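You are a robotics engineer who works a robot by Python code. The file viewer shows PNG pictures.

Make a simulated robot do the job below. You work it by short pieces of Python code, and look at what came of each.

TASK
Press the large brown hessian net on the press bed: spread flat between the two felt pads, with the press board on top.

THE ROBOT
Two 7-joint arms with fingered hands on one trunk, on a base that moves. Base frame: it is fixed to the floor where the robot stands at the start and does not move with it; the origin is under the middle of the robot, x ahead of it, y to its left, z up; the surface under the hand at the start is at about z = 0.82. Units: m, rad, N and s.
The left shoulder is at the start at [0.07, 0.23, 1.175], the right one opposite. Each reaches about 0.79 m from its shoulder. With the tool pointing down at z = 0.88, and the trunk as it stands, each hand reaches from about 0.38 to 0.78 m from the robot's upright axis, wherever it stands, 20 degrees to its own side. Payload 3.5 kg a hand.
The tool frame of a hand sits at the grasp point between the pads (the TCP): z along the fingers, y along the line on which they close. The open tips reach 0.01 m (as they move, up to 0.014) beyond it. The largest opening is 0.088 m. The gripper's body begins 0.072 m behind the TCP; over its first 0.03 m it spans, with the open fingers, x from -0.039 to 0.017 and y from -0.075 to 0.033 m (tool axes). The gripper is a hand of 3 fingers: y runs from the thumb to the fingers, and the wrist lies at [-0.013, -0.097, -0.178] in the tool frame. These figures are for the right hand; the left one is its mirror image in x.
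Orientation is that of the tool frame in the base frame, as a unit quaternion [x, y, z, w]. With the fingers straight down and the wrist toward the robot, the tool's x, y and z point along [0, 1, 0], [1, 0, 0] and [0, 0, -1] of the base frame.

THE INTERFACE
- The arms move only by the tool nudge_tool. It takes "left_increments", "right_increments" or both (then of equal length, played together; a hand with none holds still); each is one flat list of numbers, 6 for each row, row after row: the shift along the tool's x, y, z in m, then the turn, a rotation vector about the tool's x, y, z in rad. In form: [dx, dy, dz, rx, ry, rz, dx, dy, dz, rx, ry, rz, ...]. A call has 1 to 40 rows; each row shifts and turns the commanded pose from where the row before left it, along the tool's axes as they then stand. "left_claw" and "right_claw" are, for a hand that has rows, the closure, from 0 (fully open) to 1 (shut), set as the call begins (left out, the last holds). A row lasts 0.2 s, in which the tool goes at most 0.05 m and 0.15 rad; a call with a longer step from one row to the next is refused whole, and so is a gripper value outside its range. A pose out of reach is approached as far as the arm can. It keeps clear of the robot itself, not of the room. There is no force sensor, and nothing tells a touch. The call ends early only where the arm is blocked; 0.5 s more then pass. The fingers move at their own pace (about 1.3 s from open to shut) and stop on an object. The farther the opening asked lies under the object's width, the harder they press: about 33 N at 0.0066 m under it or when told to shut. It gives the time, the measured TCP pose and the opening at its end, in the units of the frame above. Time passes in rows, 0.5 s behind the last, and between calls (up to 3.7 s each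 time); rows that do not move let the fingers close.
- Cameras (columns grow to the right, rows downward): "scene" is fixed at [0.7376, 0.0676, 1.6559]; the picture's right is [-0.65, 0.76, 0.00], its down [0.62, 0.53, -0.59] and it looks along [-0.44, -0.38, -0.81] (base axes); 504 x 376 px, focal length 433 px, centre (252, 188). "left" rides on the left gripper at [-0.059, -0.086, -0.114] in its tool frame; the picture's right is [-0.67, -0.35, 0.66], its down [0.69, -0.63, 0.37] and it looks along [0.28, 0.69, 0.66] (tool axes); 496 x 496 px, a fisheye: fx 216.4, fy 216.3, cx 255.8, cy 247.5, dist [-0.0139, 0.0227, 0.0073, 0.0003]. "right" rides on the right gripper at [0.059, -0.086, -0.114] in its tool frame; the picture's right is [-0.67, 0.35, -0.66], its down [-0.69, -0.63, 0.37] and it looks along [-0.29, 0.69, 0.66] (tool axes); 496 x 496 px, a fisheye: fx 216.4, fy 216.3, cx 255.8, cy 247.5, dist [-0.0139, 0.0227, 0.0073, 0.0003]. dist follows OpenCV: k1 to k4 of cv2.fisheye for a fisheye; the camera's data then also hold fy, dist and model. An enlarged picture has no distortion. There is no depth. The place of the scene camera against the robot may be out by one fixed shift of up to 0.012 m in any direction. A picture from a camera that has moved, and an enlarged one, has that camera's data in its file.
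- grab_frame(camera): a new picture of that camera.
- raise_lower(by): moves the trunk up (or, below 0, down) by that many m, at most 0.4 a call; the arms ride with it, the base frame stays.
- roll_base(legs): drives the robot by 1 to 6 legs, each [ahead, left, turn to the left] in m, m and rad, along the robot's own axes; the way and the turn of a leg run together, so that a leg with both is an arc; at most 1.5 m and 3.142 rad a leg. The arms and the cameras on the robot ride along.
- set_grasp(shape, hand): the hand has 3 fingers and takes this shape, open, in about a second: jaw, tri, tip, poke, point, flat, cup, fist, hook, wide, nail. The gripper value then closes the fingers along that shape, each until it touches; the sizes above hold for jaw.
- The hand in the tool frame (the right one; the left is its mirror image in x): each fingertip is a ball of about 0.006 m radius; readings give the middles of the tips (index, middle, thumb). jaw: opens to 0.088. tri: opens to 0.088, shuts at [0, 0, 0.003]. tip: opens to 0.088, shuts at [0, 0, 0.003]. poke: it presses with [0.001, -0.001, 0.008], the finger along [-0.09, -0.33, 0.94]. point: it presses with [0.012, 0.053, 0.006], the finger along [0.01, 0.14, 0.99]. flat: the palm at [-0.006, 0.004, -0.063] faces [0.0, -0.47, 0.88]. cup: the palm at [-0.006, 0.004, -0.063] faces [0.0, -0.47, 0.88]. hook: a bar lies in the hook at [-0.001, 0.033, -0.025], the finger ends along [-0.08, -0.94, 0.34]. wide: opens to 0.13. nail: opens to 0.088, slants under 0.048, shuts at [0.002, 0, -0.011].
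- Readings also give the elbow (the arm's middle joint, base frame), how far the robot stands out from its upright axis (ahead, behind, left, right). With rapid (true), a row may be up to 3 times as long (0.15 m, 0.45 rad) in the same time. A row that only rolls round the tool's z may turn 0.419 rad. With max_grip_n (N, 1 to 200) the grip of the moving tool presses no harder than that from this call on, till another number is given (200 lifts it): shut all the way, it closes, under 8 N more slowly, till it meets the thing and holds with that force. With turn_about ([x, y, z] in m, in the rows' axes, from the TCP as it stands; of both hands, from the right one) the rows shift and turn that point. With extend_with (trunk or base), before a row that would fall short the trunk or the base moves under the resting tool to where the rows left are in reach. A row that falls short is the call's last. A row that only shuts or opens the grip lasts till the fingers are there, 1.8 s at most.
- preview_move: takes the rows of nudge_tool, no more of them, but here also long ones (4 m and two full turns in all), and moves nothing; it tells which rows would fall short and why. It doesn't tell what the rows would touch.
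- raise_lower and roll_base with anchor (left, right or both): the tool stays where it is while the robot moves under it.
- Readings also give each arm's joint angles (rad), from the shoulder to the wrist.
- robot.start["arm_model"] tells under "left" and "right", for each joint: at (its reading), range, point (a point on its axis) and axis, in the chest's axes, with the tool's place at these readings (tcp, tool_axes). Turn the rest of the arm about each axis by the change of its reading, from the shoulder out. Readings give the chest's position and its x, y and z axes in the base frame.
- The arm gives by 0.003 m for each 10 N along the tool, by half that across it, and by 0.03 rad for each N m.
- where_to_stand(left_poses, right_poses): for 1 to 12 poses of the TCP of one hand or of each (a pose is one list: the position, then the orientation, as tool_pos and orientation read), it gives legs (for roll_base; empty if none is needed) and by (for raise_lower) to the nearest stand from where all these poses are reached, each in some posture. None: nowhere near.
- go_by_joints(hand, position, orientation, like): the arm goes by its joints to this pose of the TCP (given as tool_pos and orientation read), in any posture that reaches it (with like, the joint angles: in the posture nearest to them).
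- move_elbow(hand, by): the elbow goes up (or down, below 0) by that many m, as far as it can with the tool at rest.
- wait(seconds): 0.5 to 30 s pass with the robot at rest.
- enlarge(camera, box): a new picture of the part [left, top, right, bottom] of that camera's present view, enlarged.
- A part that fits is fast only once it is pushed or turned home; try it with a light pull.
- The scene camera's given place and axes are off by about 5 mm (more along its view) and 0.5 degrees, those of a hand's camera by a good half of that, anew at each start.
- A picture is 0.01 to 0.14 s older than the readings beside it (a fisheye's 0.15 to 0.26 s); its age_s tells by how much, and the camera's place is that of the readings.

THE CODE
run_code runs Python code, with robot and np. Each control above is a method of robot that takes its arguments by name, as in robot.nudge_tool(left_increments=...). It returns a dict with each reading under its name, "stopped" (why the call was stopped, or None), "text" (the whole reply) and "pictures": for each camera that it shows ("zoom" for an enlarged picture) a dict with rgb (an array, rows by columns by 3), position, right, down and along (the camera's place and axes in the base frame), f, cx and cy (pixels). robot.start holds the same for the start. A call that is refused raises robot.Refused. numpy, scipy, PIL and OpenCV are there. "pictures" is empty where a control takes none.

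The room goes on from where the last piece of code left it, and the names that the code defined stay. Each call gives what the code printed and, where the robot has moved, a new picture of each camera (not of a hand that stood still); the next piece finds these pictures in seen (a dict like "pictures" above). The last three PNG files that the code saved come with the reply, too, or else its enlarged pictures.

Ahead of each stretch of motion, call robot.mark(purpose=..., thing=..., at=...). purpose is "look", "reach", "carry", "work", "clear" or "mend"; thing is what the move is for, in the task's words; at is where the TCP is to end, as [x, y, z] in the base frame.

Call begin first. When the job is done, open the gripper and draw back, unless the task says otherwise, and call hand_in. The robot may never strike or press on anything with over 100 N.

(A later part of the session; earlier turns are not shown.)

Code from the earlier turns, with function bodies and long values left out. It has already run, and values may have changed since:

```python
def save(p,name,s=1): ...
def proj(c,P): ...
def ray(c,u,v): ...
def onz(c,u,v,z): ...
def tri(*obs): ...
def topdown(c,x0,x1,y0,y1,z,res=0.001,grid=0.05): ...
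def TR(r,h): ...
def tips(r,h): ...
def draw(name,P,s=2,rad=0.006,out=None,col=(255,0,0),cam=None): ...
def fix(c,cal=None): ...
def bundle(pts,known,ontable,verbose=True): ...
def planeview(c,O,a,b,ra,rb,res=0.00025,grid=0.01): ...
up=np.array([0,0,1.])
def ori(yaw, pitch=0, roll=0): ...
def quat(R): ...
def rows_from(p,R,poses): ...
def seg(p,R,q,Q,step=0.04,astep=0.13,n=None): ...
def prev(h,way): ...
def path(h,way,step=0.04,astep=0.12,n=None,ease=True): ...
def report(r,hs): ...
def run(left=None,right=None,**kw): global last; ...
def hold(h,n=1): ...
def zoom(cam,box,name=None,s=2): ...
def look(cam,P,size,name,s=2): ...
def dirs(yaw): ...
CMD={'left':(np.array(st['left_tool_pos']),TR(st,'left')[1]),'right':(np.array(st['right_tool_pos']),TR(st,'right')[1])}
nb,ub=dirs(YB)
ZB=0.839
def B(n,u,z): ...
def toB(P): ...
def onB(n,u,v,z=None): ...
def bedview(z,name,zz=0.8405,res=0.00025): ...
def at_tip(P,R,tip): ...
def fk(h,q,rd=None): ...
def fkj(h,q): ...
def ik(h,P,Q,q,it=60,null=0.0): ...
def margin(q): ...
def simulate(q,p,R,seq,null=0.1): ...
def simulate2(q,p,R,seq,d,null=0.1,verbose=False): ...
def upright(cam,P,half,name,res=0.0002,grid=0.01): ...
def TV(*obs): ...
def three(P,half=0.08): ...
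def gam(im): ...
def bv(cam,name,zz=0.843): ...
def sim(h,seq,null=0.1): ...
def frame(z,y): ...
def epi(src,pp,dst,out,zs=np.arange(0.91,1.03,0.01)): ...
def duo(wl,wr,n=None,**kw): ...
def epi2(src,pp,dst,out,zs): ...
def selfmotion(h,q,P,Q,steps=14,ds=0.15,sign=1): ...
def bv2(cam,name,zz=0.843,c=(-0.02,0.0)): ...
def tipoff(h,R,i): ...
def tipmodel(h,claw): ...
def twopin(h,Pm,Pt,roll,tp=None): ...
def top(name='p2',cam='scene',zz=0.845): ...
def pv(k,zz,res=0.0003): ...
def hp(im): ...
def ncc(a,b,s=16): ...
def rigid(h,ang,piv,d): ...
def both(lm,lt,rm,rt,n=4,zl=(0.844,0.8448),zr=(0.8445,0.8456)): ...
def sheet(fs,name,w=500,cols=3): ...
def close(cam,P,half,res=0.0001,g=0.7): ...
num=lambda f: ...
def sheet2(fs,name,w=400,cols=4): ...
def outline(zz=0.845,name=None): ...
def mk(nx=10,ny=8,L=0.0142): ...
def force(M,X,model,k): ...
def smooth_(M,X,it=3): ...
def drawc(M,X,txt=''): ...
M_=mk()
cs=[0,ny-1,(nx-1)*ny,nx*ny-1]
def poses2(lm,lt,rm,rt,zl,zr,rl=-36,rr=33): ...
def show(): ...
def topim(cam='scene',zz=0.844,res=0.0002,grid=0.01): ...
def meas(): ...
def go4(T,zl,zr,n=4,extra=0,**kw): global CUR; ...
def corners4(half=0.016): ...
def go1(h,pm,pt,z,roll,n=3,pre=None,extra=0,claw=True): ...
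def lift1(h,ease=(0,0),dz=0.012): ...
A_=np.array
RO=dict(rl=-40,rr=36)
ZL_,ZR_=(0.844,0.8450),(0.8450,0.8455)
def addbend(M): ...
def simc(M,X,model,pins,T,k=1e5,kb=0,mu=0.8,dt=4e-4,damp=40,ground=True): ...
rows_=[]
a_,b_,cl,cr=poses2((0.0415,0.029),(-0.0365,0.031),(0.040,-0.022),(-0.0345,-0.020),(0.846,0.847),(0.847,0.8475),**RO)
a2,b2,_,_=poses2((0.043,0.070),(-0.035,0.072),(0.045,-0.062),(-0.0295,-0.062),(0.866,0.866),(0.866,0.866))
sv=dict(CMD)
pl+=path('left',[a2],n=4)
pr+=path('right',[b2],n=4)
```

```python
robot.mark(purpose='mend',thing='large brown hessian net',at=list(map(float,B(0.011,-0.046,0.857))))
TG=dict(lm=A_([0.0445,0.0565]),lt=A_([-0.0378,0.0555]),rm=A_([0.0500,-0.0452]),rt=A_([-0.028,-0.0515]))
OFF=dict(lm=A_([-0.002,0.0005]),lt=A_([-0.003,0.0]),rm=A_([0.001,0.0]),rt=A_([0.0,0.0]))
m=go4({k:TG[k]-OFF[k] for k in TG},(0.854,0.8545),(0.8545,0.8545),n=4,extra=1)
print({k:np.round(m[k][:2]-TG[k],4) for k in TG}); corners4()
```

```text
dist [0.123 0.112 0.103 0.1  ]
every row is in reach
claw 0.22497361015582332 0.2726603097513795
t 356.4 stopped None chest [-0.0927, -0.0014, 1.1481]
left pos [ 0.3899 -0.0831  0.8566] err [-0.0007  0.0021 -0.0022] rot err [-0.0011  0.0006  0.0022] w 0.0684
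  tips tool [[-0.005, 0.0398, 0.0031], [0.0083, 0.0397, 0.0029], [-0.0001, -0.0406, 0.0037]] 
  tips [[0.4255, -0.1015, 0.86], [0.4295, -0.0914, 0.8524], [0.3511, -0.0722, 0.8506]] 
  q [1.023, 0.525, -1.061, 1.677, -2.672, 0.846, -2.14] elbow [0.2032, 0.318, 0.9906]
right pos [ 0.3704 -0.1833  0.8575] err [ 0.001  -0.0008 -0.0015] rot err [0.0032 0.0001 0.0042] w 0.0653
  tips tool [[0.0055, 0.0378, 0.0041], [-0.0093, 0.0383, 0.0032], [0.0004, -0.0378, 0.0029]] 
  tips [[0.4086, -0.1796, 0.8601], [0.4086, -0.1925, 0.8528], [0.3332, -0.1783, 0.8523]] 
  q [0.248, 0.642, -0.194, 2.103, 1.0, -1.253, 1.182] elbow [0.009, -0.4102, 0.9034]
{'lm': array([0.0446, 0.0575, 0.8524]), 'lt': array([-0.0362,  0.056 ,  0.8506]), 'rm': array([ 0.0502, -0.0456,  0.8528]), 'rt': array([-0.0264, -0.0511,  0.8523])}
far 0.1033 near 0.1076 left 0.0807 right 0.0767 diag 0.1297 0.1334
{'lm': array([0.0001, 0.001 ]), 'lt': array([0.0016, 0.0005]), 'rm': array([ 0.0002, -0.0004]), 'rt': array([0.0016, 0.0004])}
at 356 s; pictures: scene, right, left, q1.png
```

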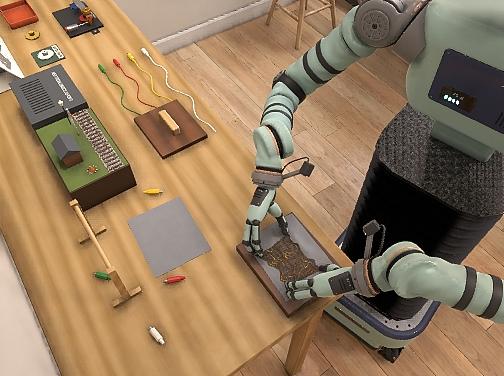

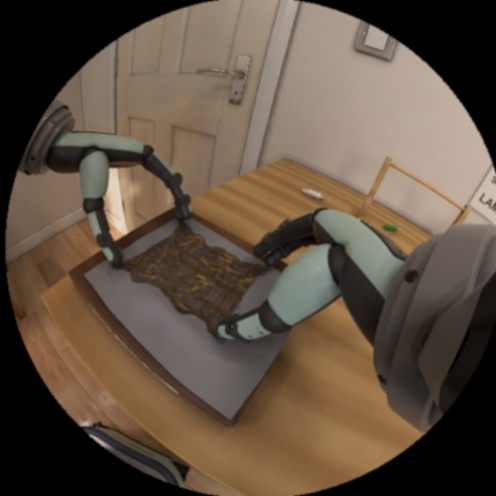

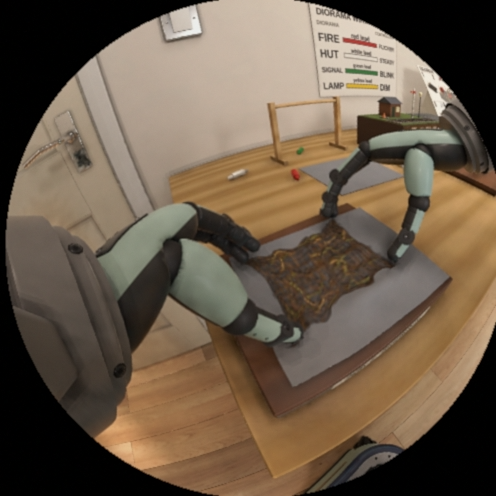

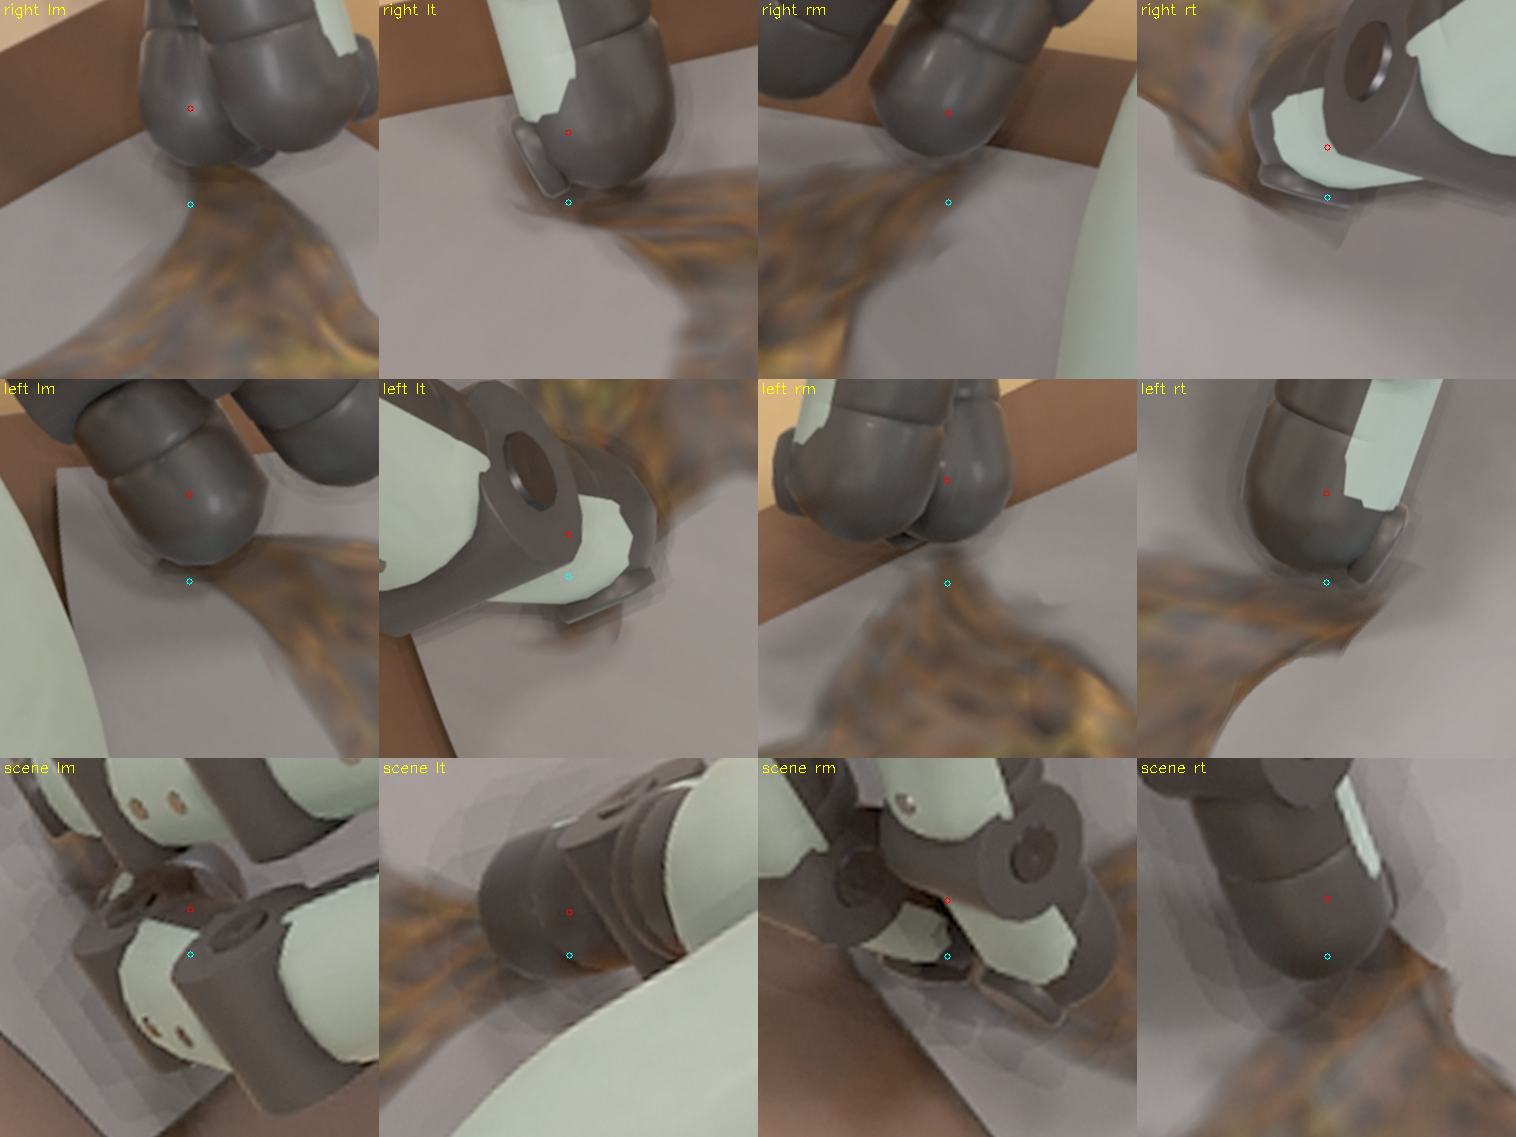

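```python
robot.mark(purpose='work',thing='large brown hessian net',at=list(map(float,B(0.010,-0.048,0.849))))
T=dict(CUR); T['lm']=T['lm']+[0.002,0.0005]; T['lt']=T['lt']+[-0.0013,0.001]; T['rm']=T['rm']+[0.0005,-0.0005]; T['rt']=T['rt']+[-0.0035,-0.0032]
ZL_,ZR_=(0.844,0.8448),(0.8443,0.8450)
a_,b_,cl,cr=poses2(*[tuple(T[k]) for k in ('lm','lt','rm','rt')],ZL_,ZR_)
run(left=[(a_[0]+up*z_,a_[1]) for z_ in (0.009,0.006,0.002,0)],right=[(b_[0]+up*z_,b_[1]) for z_ in (0.009,0.006,0.002,0)],left_claw=cl,right_claw=cr,max_grip_n=1); CUR=T
print(meas(),CUR); corners4()
```

```text
t 357.6 stopped None chest [-0.0967, -0.0023, 1.1476]
left pos [ 0.3895 -0.083   0.8519] err [-0.0016  0.0016  0.003 ] rot err [ 0.0016 -0.0026  0.0004] w 0.0723
  tips tool [[-0.0047, 0.0411, 0.0028], [0.0097, 0.0413, 0.0038], [-0.0015, -0.0431, 0.003]] 
  tips [[0.4264, -0.1016, 0.8553], [0.4309, -0.0914, 0.8461], [0.348, -0.0717, 0.8473]] 
  q [1.023, 0.518, -1.068, 1.655, -2.66, 0.834, -2.149] elbow [0.2024, 0.3152, 0.9897]
right pos [ 0.3696 -0.186   0.8516] err [ 0.0021 -0.0021  0.0025] rot err [ 0.0004 -0.0004 -0.0026] w 0.068
  tips tool [[0.0053, 0.0388, 0.0037], [-0.007, 0.0398, 0.0036], [0.0016, -0.0419, 0.0024]] 
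  tips [[0.4087, -0.1821, 0.8541], [0.4094, -0.1926, 0.8475], [0.3281, -0.1806, 0.8476]] 
  q [0.248, 0.658, -0.199, 2.079, 1.03, -1.229, 1.143] elbow [0.0101, -0.4158, 0.9047]
{'lm': array([0.0459, 0.0578, 0.8461]), 'lt': array([-0.0392,  0.0557,  0.8473]), 'rm': array([ 0.051 , -0.0454,  0.8475]), 'rt': array([-0.0306, -0.0546,  0.8476])} {'lm': array([0.0485, 0.0565]), 'lt': array([-0.0361,  0.0565]), 'rm': array([ 0.0495, -0.0457]), 'rt': array([-0.0315, -0.0547])}
at 358 s; pictures: scene, right, left, q1.png
```

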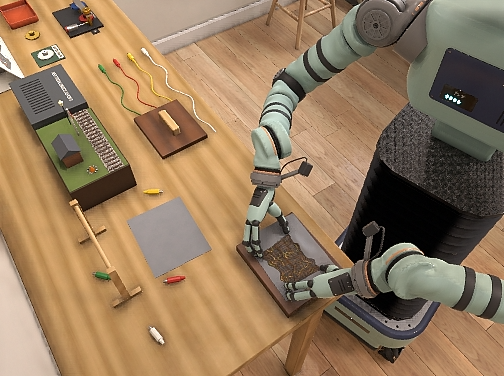

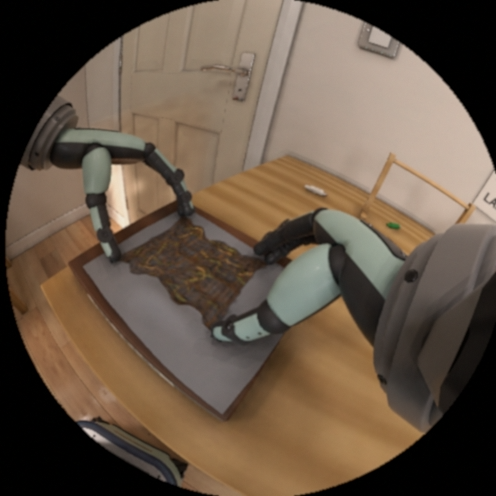

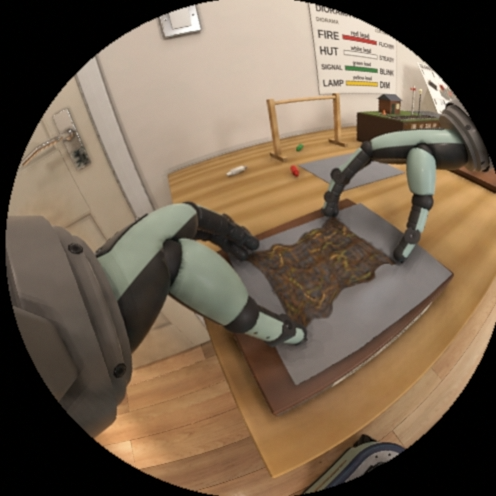

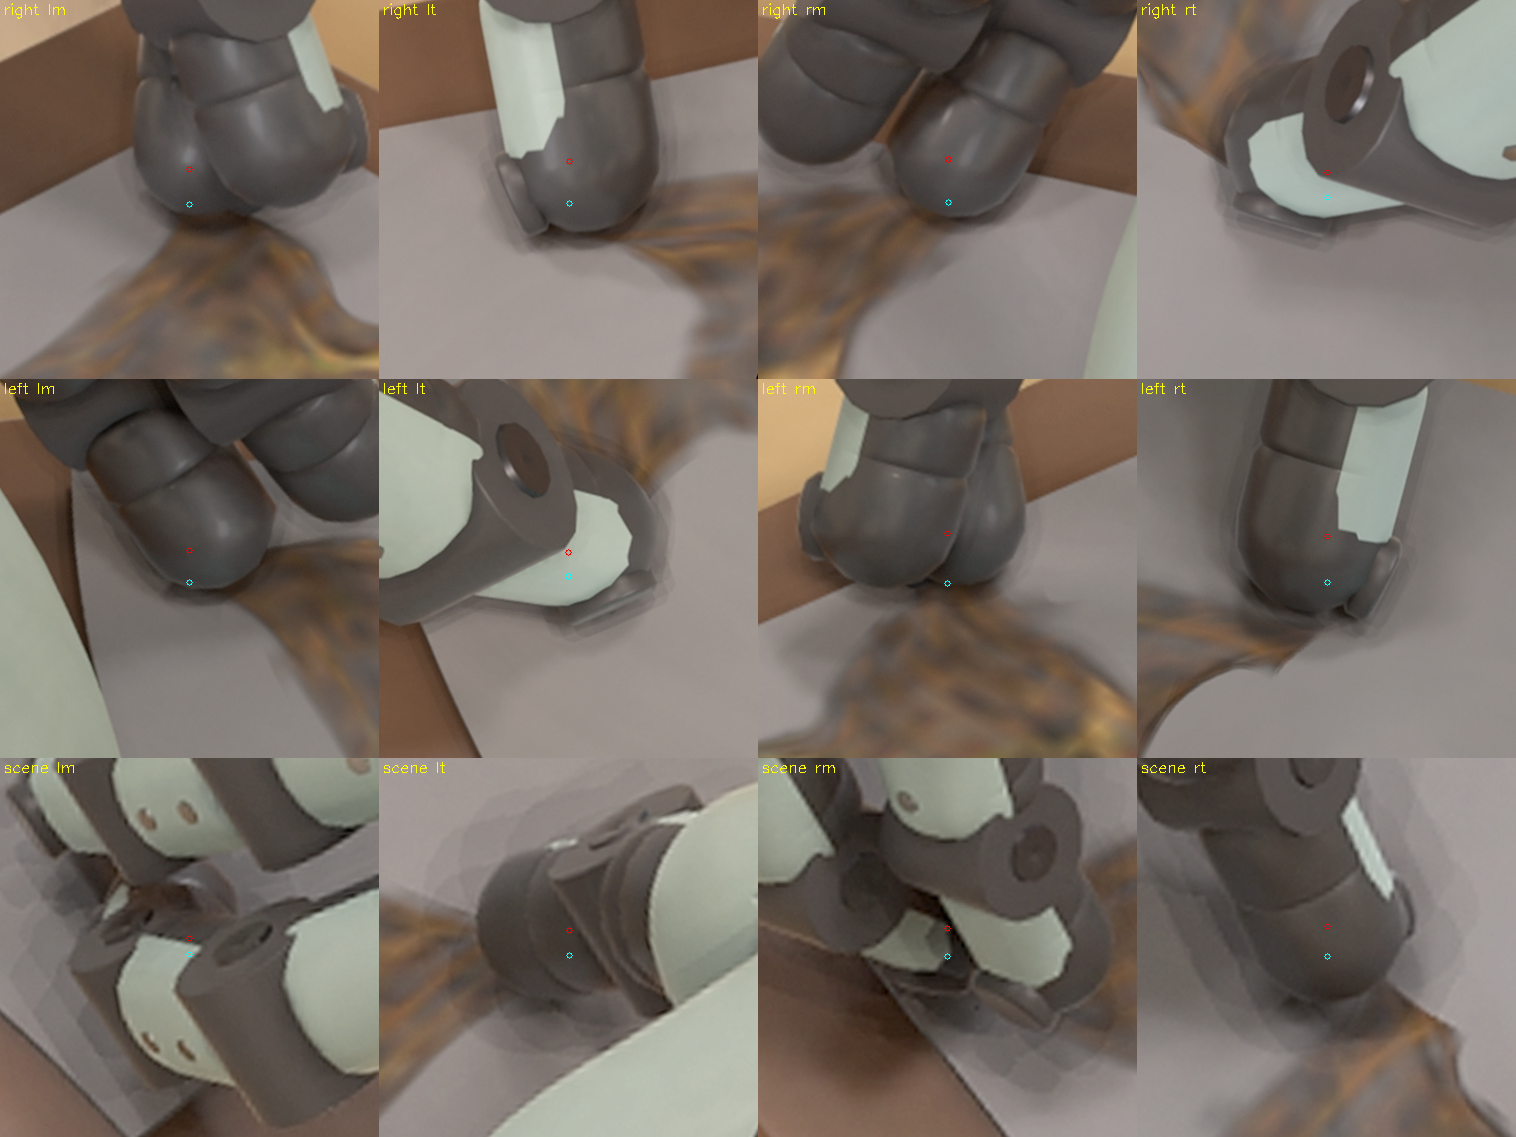

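```python
robot.mark(purpose='work',thing='large brown hessian net',at=list(map(float,B(0.005,-0.060,0.849))))
m=go4(dict(lm=A_([0.0485,0.0600]),lt=A_([-0.0395,0.0600]),rm=A_([0.047,-0.062]),rt=A_([-0.0385,-0.0625])),ZL_,ZR_,n=16,extra=2)
save(topim('scene',res=0.00016),'q2.png'); _=outline()
```

```text
dist [0.103 0.104 0.105 0.106 0.107 0.108 0.109 0.11  0.111 0.112 0.113 0.114
 0.115 0.116 0.117 0.117]
every row is in reach
claw 0.1460701949718356 0.17549134309666
t 361.8 stopped None chest [-0.0952, -0.001, 1.1468]
left pos [ 0.3881 -0.0804  0.8514] err [-0.0023  0.0005  0.0026] rot err [-0.0033 -0.0029 -0.0053] w 0.076
  tips tool [[-0.0047, 0.0411, 0.0028], [0.0085, 0.0425, 0.0031], [-0.004, -0.0434, 0.0034]] 
  tips [[0.425, -0.099, 0.8548], [0.4303, -0.0898, 0.8469], [0.3455, -0.0711, 0.8479]] 
  q [1.018, 0.529, -1.068, 1.665, -2.655, 0.827, -2.15] elbow [0.1992, 0.3209, 0.9895]
right pos [ 0.3619 -0.1931  0.8501] err [0.0018 0.0012 0.0011] rot err [ 0.0067 -0.0044  0.0051] w 0.072
  tips tool [[0.0043, 0.041, 0.0045], [-0.0083, 0.043, 0.0029], [0.004, -0.0416, 0.0033]] 
  tips [[0.4033, -0.194, 0.8516], [0.4038, -0.2056, 0.8461], [0.3219, -0.1811, 0.8467]] 
  q [0.192, 0.618, -0.175, 2.142, 0.925, -1.274, 1.258] elbow [-0.0055, -0.4045, 0.8934]
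{'lm': array([0.0449, 0.0593, 0.8469]), 'lt': array([-0.0418,  0.0557,  0.8479]), 'rm': array([ 0.0489, -0.0595,  0.8461]), 'rt': array([-0.0366, -0.0567,  0.8467])}
far 0.1188 near 0.1125 left 0.0868 right 0.0855 diag 0.1417 0.1466
n extents at u=30,15,0,-15,-30: [(np.float64(0.058), np.float64(-0.058)), (np.float64(0.058), np.float64(-0.0286)), (np.float64(0.058), np.float64(-0.0288)), (np.float64(0.058), np.float64(-0.0324)), (np.float64(0.058), np.float64(-0.0292))]
u extents at n=20,5,-10: [(np.float64(0.068), np.float64(-0.0514)), (np.float64(0.0574), np.float64(-0.0494)), (np.float64(0.05), np.float64(-0.0492))]
at 362 s; pictures: scene, right, left, q2.png
```

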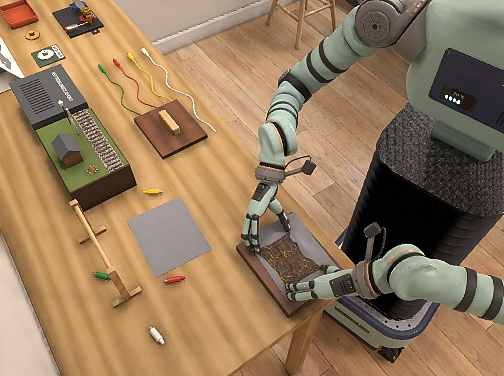

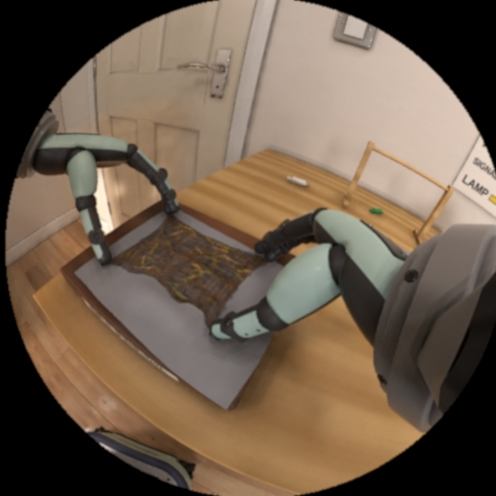

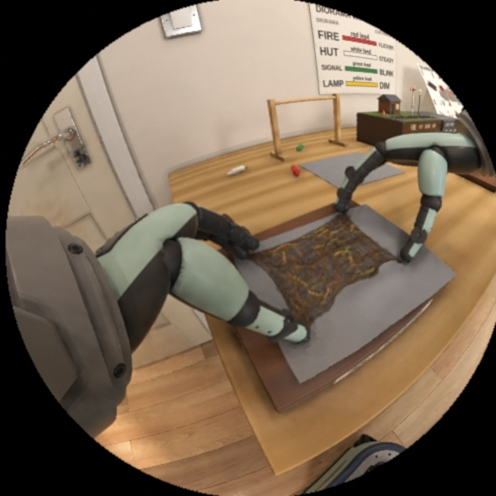

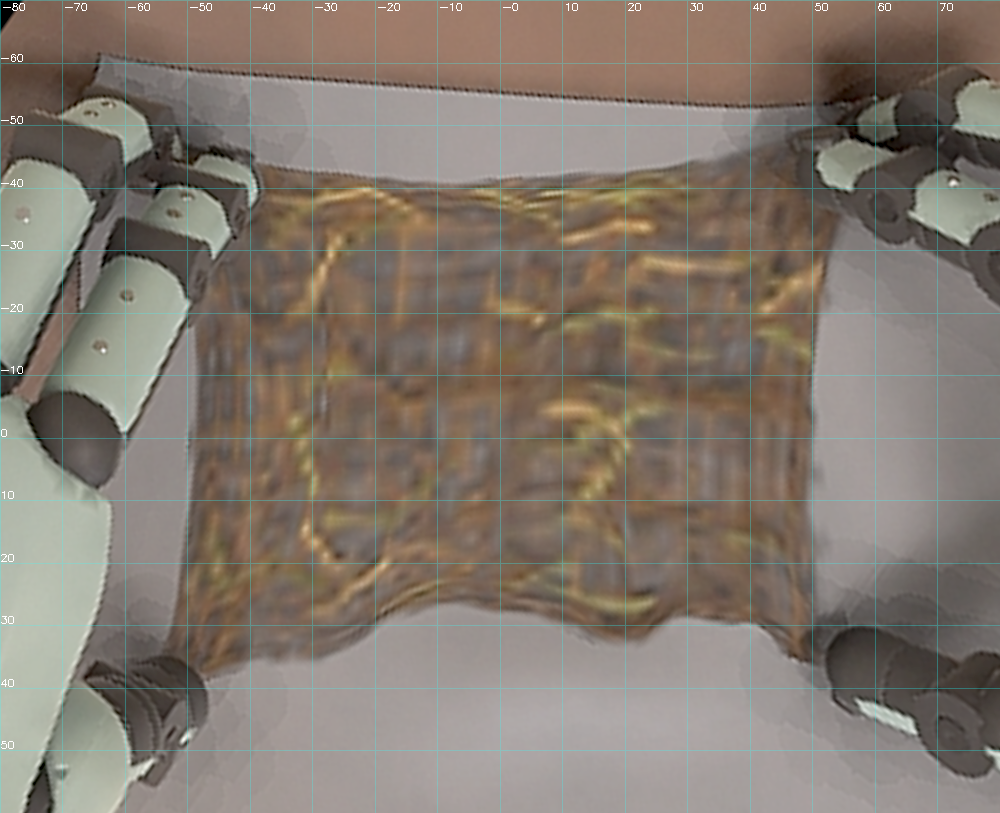

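```python
m=go4(dict(lm=A_([0.0505,0.0635]),lt=A_([-0.0408,0.0665]),rm=A_([0.0485,-0.0615]),rt=A_([-0.0403,-0.0645])),ZL_,ZR_,n=14,extra=3)
save(topim('scene',res=0.00016),'q2.png'); top('q1',zz=0.842)
```

```text
dist [0.118 0.118 0.119 0.119 0.119 0.12  0.12  0.121 0.121 0.122 0.122 0.123
 0.123 0.123]
every row is in reach
claw 0.10666134080521554 0.1360692336356686
t 367.7 stopped None chest [-0.0981, -0.0013, 1.1477]
left pos [ 0.3889 -0.077   0.8533] err [-0.003  -0.0009  0.0045] rot err [-0.0085  0.0039  0.0019] w 0.0787
  tips tool [[-0.0048, 0.0448, 0.0039], [0.0083, 0.0456, 0.0028], [-0.0006, -0.0466, 0.0027]] 
  tips [[0.4286, -0.0984, 0.8559], [0.4337, -0.0884, 0.8491], [0.3447, -0.0627, 0.8485]] 
  q [1.03, 0.545, -1.077, 1.649, -2.576, 0.794, -2.19] elbow [0.2026, 0.3252, 0.9925]
right pos [ 0.3605 -0.194   0.8508] err [0.0008 0.001  0.0018] rot err [ 0.0029 -0.0049 -0.0027] w 0.076
  tips tool [[0.0043, 0.0431, 0.004], [-0.0085, 0.0433, 0.0027], [0.0023, -0.0448, 0.0023]] 
  tips [[0.4039, -0.1948, 0.8528], [0.4028, -0.2062, 0.8469], [0.3168, -0.1841, 0.8471]] 
  q [0.197, 0.632, -0.176, 2.135, 0.946, -1.269, 1.239] elbow [-0.0025, -0.41, 0.8959]
{'lm': array([0.0479, 0.0615, 0.8491]), 'lt': array([-0.0447,  0.0636,  0.8485]), 'rm': array([ 0.0481, -0.0603,  0.8469]), 'rt': array([-0.0407, -0.0609,  0.8471])}
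far 0.1218 near 0.1245 left 0.0926 right 0.0888 diag 0.151 0.1548
at 368 s; pictures: scene, right, left, q2.png, q1.png
```

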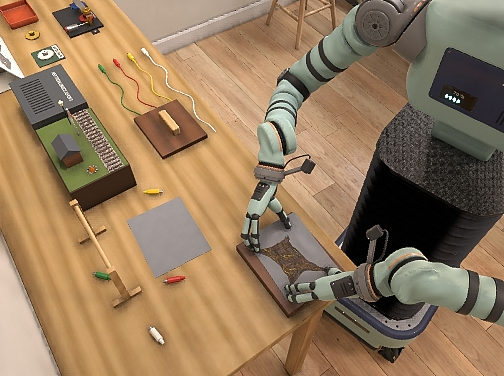

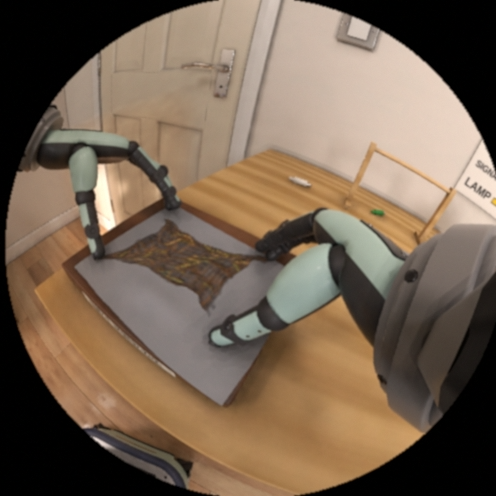

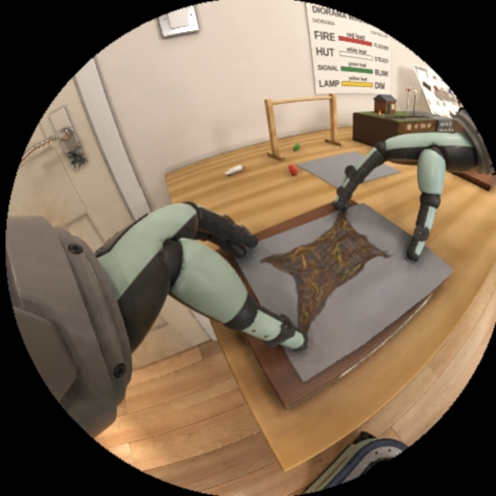

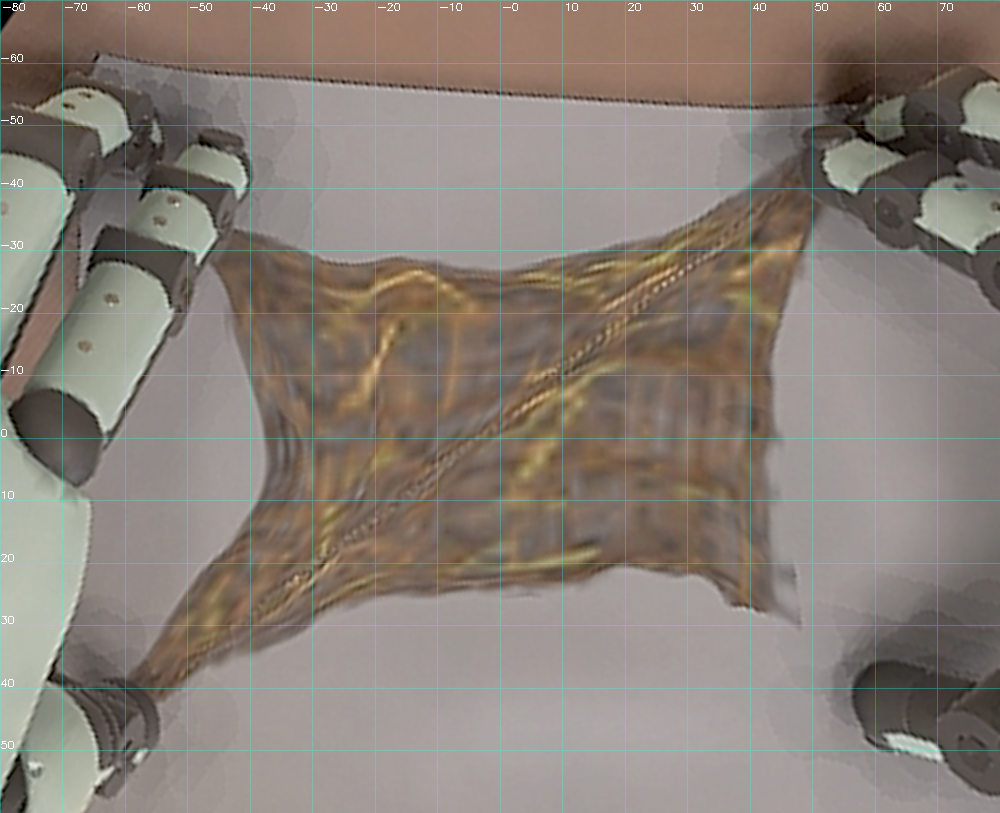

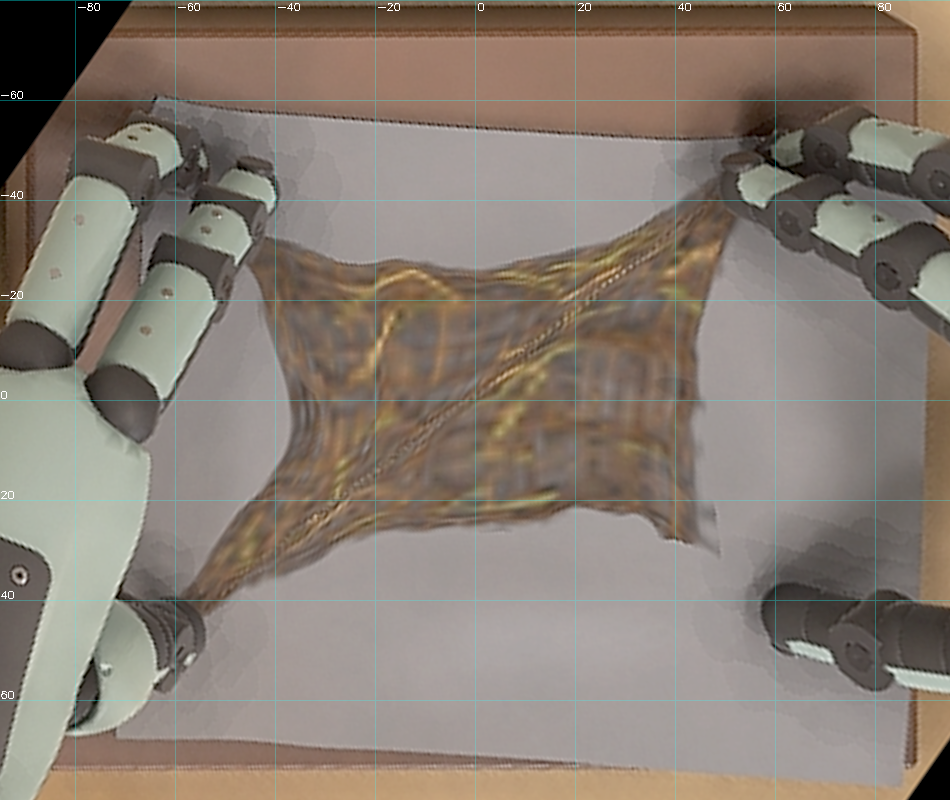

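```python
upright('right',B(0.0,0,0.844),0.06,'a',res=0.00013); upright('left',B(0.0,0.0,0.844),0.06,'b',res=0.00013)
ims=[close(cam,B(0.008,-0.008,0.844),0.025,res=0.0001) for cam in ('right','left','scene')]
save(np.hstack(ims),'q1.png')
```

```text
at 368 s; pictures: a.png, b.png, q1.png
```

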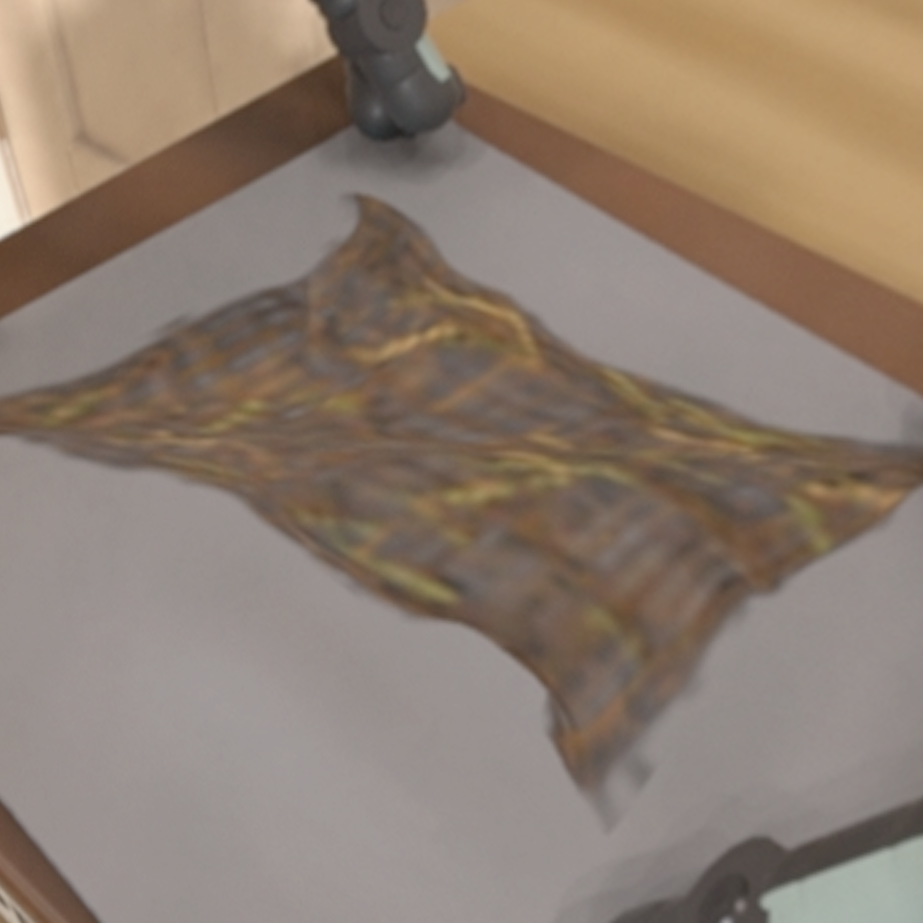

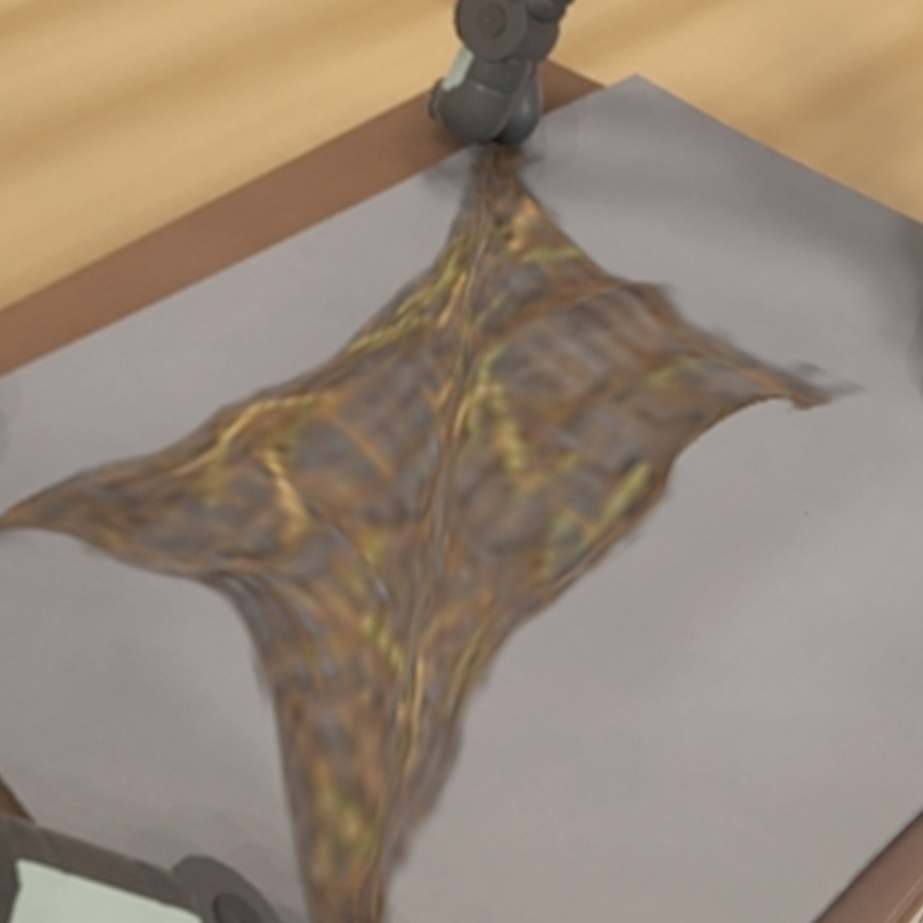

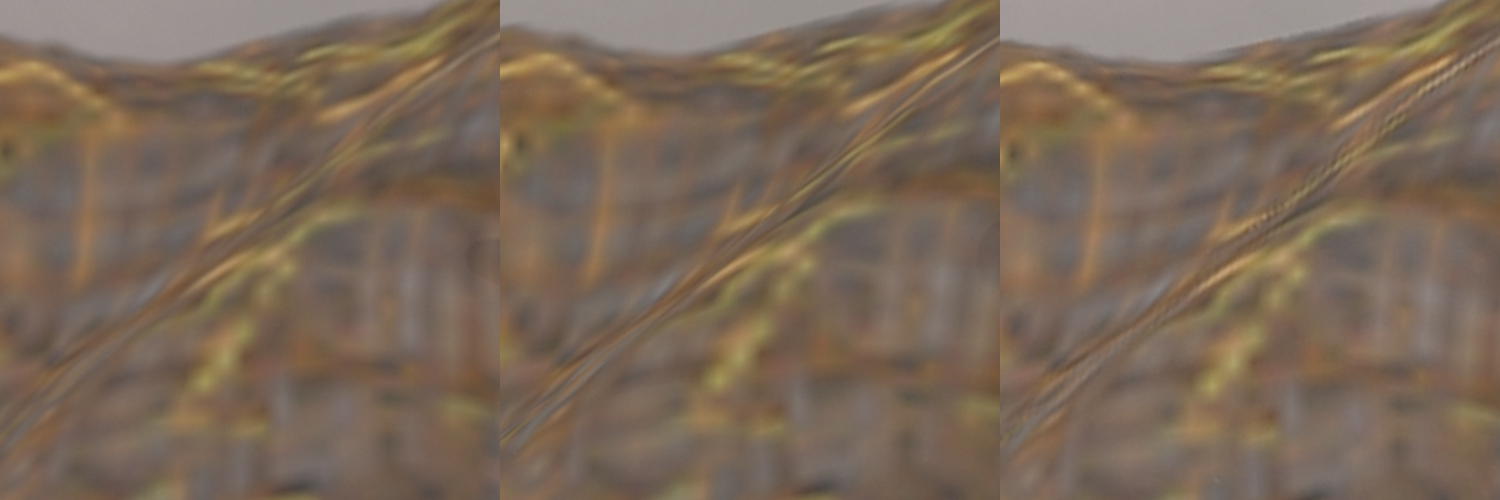

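```python
robot.mark(purpose='mend',thing='large brown hessian net',at=list(map(float,B(0.002,-0.055,0.865))))
(pL,RL_),(pR,RR_)=CMD['left'],CMD['right']; dg=0.6*nb-0.8*ub
steps=((0.003,0.0),(0.006,0.001),(0.0075,0.003),(0.008,0.007),(0.007,0.013),(0.003,0.018))
run(left=[(pL+dg*e_+up*z_,RL_) for e_,z_ in steps],right=[(pR-dg*e_+up*z_,RR_) for e_,z_ in steps])
print(meas()); save(np.hstack([topim('left',res=0.0002),topim('right',res=0.0002)]),'q3.png'); save(topim('scene',res=0.00016),'q2.png')
def feltview(name='q1'):
    z=look('scene',B(0,0,ZB),0.24,None); save(gam(planeview(fix(z),B(0,0,0.842),-ub,-nb,(-0.1,0.11),(-0.085,0.09),res=0.00022,grid=0.02)),name+'.png')
feltview()
```

```text
t 369.4 stopped None chest [-0.0936, -0.0012, 1.148]
left pos [ 0.3923 -0.0795  0.8654] err [-0.0007 -0.0006 -0.0014] rot err [-0.0028  0.0033  0.0034] w 0.0798
  tips tool [[-0.0048, 0.0448, 0.0039], [0.0083, 0.0456, 0.0028], [-0.0006, -0.0466, 0.0027]] 
  tips [[0.4321, -0.1009, 0.8679], [0.4371, -0.0908, 0.8611], [0.3481, -0.0653, 0.8606]] 
  q [1.058, 0.553, -1.072, 1.676, -2.583, 0.834, -2.176] elbow [0.2066, 0.326, 1.0005]
right pos [ 0.3601 -0.1908  0.8648] err [ 0.0015  0.0014 -0.0022] rot err [ 0.0002  0.0012 -0.0025] w 0.0764
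  tips tool [[0.0052, 0.0438, 0.004], [-0.0091, 0.0441, 0.0028], [0.0007, -0.0452, 0.0031]] 
  tips [[0.4043, -0.1909, 0.867], [0.4031, -0.2036, 0.8603], [0.316, -0.1818, 0.8597]] 
  q [0.216, 0.642, -0.169, 2.171, 0.972, -1.326, 1.29] elbow [0.0033, -0.4143, 0.9008]
{'lm': array([0.0518, 0.06  , 0.8611]), 'lt': array([-0.0408,  0.062 ,  0.8606]), 'rm': array([ 0.0477, -0.0577,  0.8603]), 'rt': array([-0.0421, -0.0589,  0.8597])}
at 369 s; pictures: scene, right, left, q3.png, q2.png, q1.png
```

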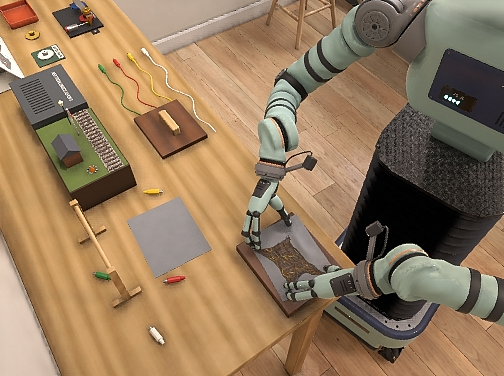

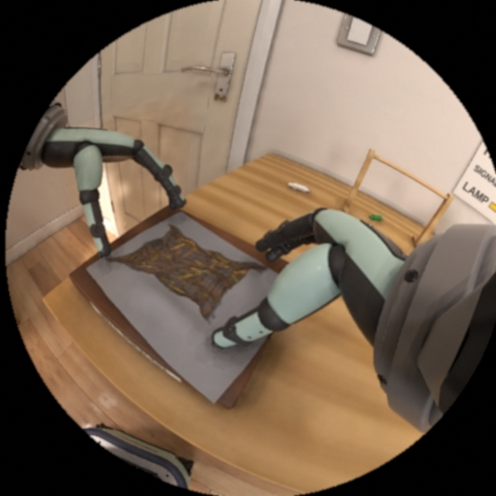

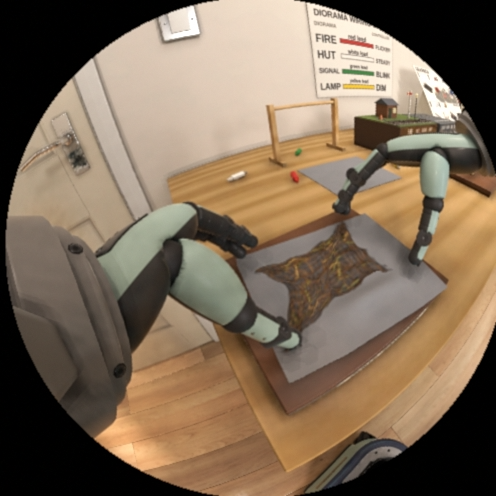

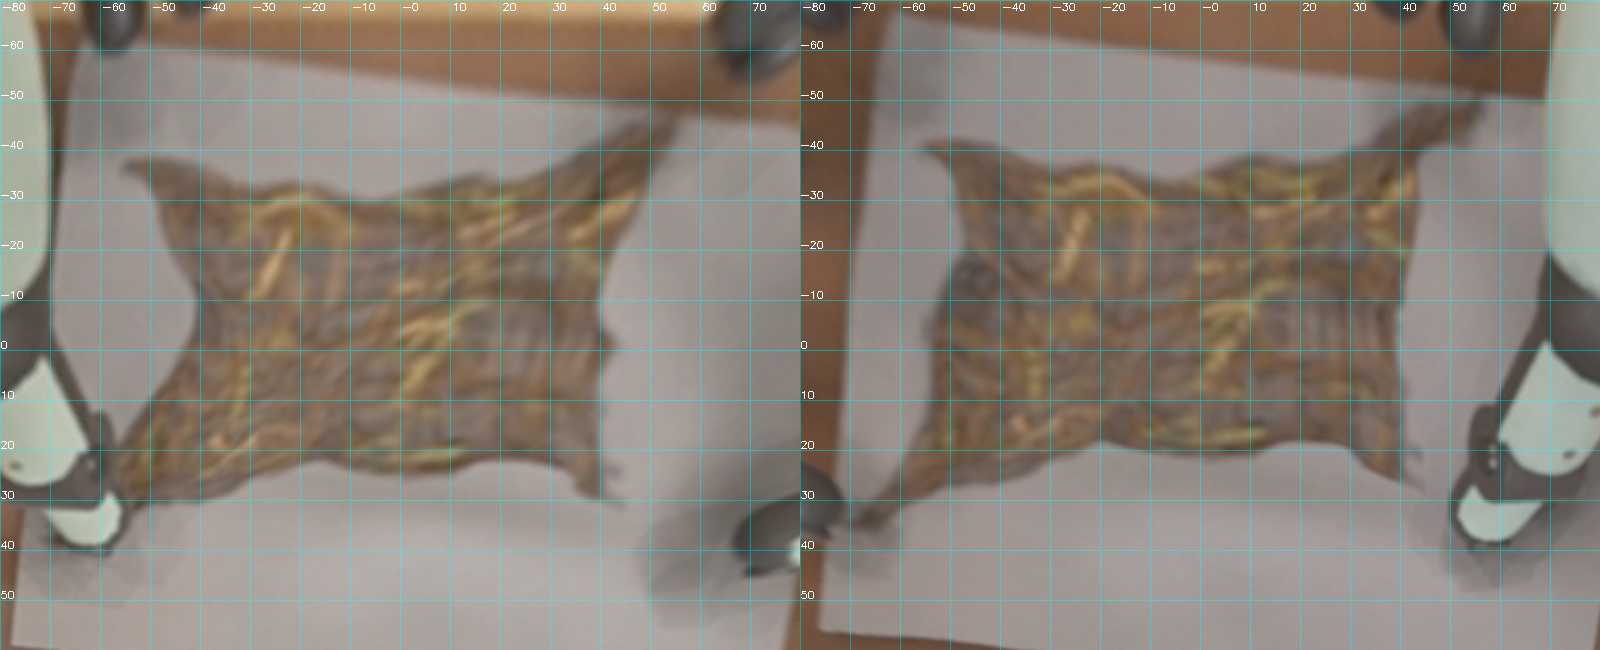

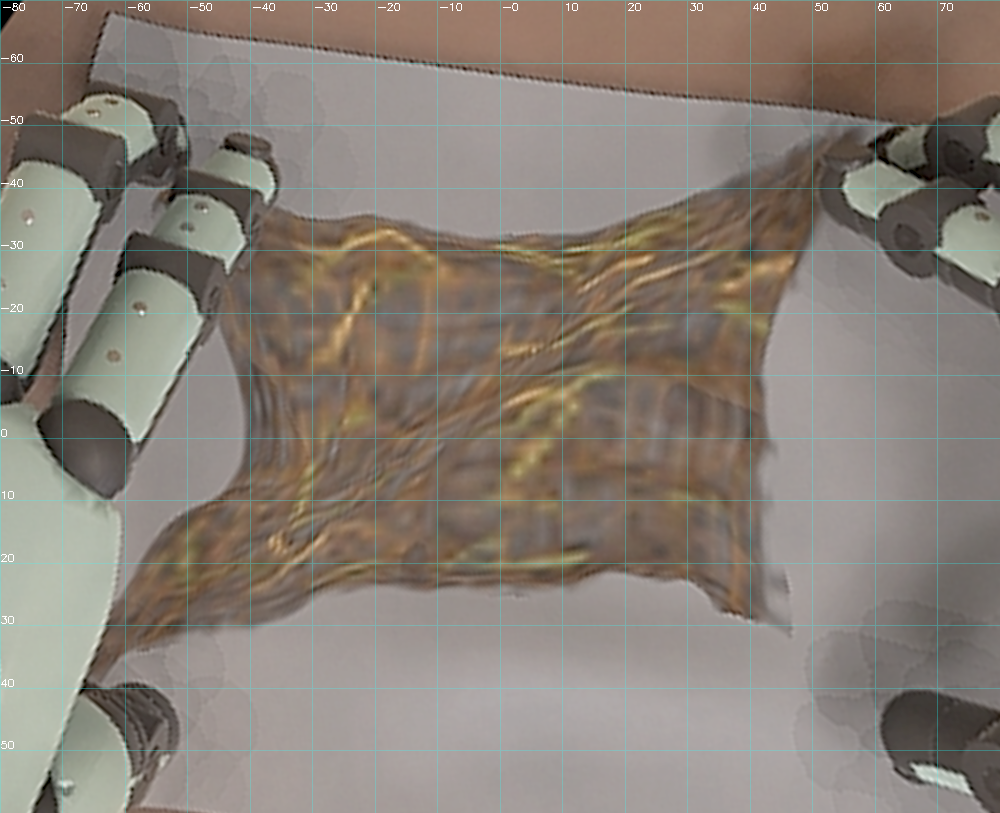

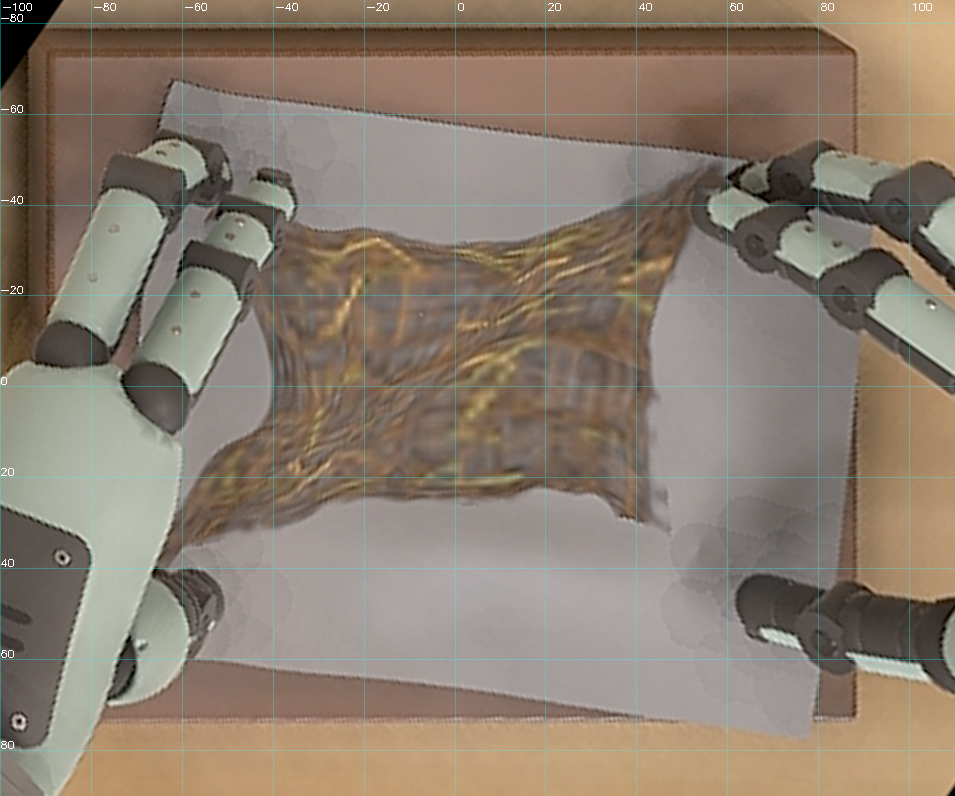

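```python
robot.mark(purpose='mend',thing='felt pad on the press bed',at=list(map(float,B(-0.008,-0.066,0.857))))
TG=dict(lm=A_([0.0385,0.0535]),lt=A_([-0.0345,0.0640]),rm=A_([0.020,-0.070]),rt=A_([-0.040,-0.066]))
OFF=dict(lm=A_([-0.001,0.0005]),lt=A_([-0.002,0.0]),rm=A_([0.001,0.0]),rt=A_([0.0,0.0]))
m=go4({k:TG[k]-OFF[k] for k in TG},(0.8555,0.8555),(0.8545,0.8545),n=4,extra=1)
print({k:np.round(m[k][:2]-TG[k],4) for k in TG}); corners4()
```

```text
dist [0.119 0.121 0.122 0.123]
every row is in reach
claw 0.32482691955218024 0.4868829438293022
t 370.8 stopped None chest [-0.0938, -0.0012, 1.148]
left pos [ 0.3876 -0.0807  0.8585] err [-0.0011  0.001  -0.0017] rot err [0.0018 0.006  0.0021] w 0.0628
  tips tool [[-0.0052, 0.0361, 0.0024], [0.0086, 0.0365, 0.0028], [0.0004, -0.0379, 0.0023]] 
  tips [[0.4164, -0.1028, 0.8626], [0.4226, -0.0938, 0.8542], [0.3541, -0.0636, 0.8533]] 
  q [1.098, 0.571, -1.127, 1.613, -2.321, 0.696, -2.391] elbow [0.2119, 0.3293, 1.0131]
right pos [ 0.3448 -0.1954  0.8571] err [ 0.0006  0.0009 -0.0022] rot err [ 0.0011  0.0022 -0.0011] w 0.0463
  tips tool [[0.0047, 0.0293, 0.0033], [-0.0092, 0.0288, 0.0032], [-0.0002, -0.029, 0.0025]] 
  tips [[0.3745, -0.1957, 0.8598], [0.3724, -0.2072, 0.8523], [0.317, -0.1884, 0.8521]] 
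  q [0.127, 0.607, -0.161, 2.234, 0.853, -1.295, 1.304] elbow [-0.0269, -0.4066, 0.8922]
{'lm': array([0.0385, 0.0534, 0.8542]), 'lt': array([-0.0354,  0.0651,  0.8533]), 'rm': array([ 0.0189, -0.069 ,  0.8523]), 'rt': array([-0.0394, -0.0651,  0.8521])}
far 0.124 near 0.1302 left 0.0748 right 0.0585 diag 0.1418 0.1448
{'lm': array([ 0.    , -0.0001]), 'lt': array([-0.0009,  0.0011]), 'rm': array([-0.0011,  0.001 ]), 'rt': array([0.0006, 0.0009])}
at 371 s; pictures: scene, right, left, q1.png
```

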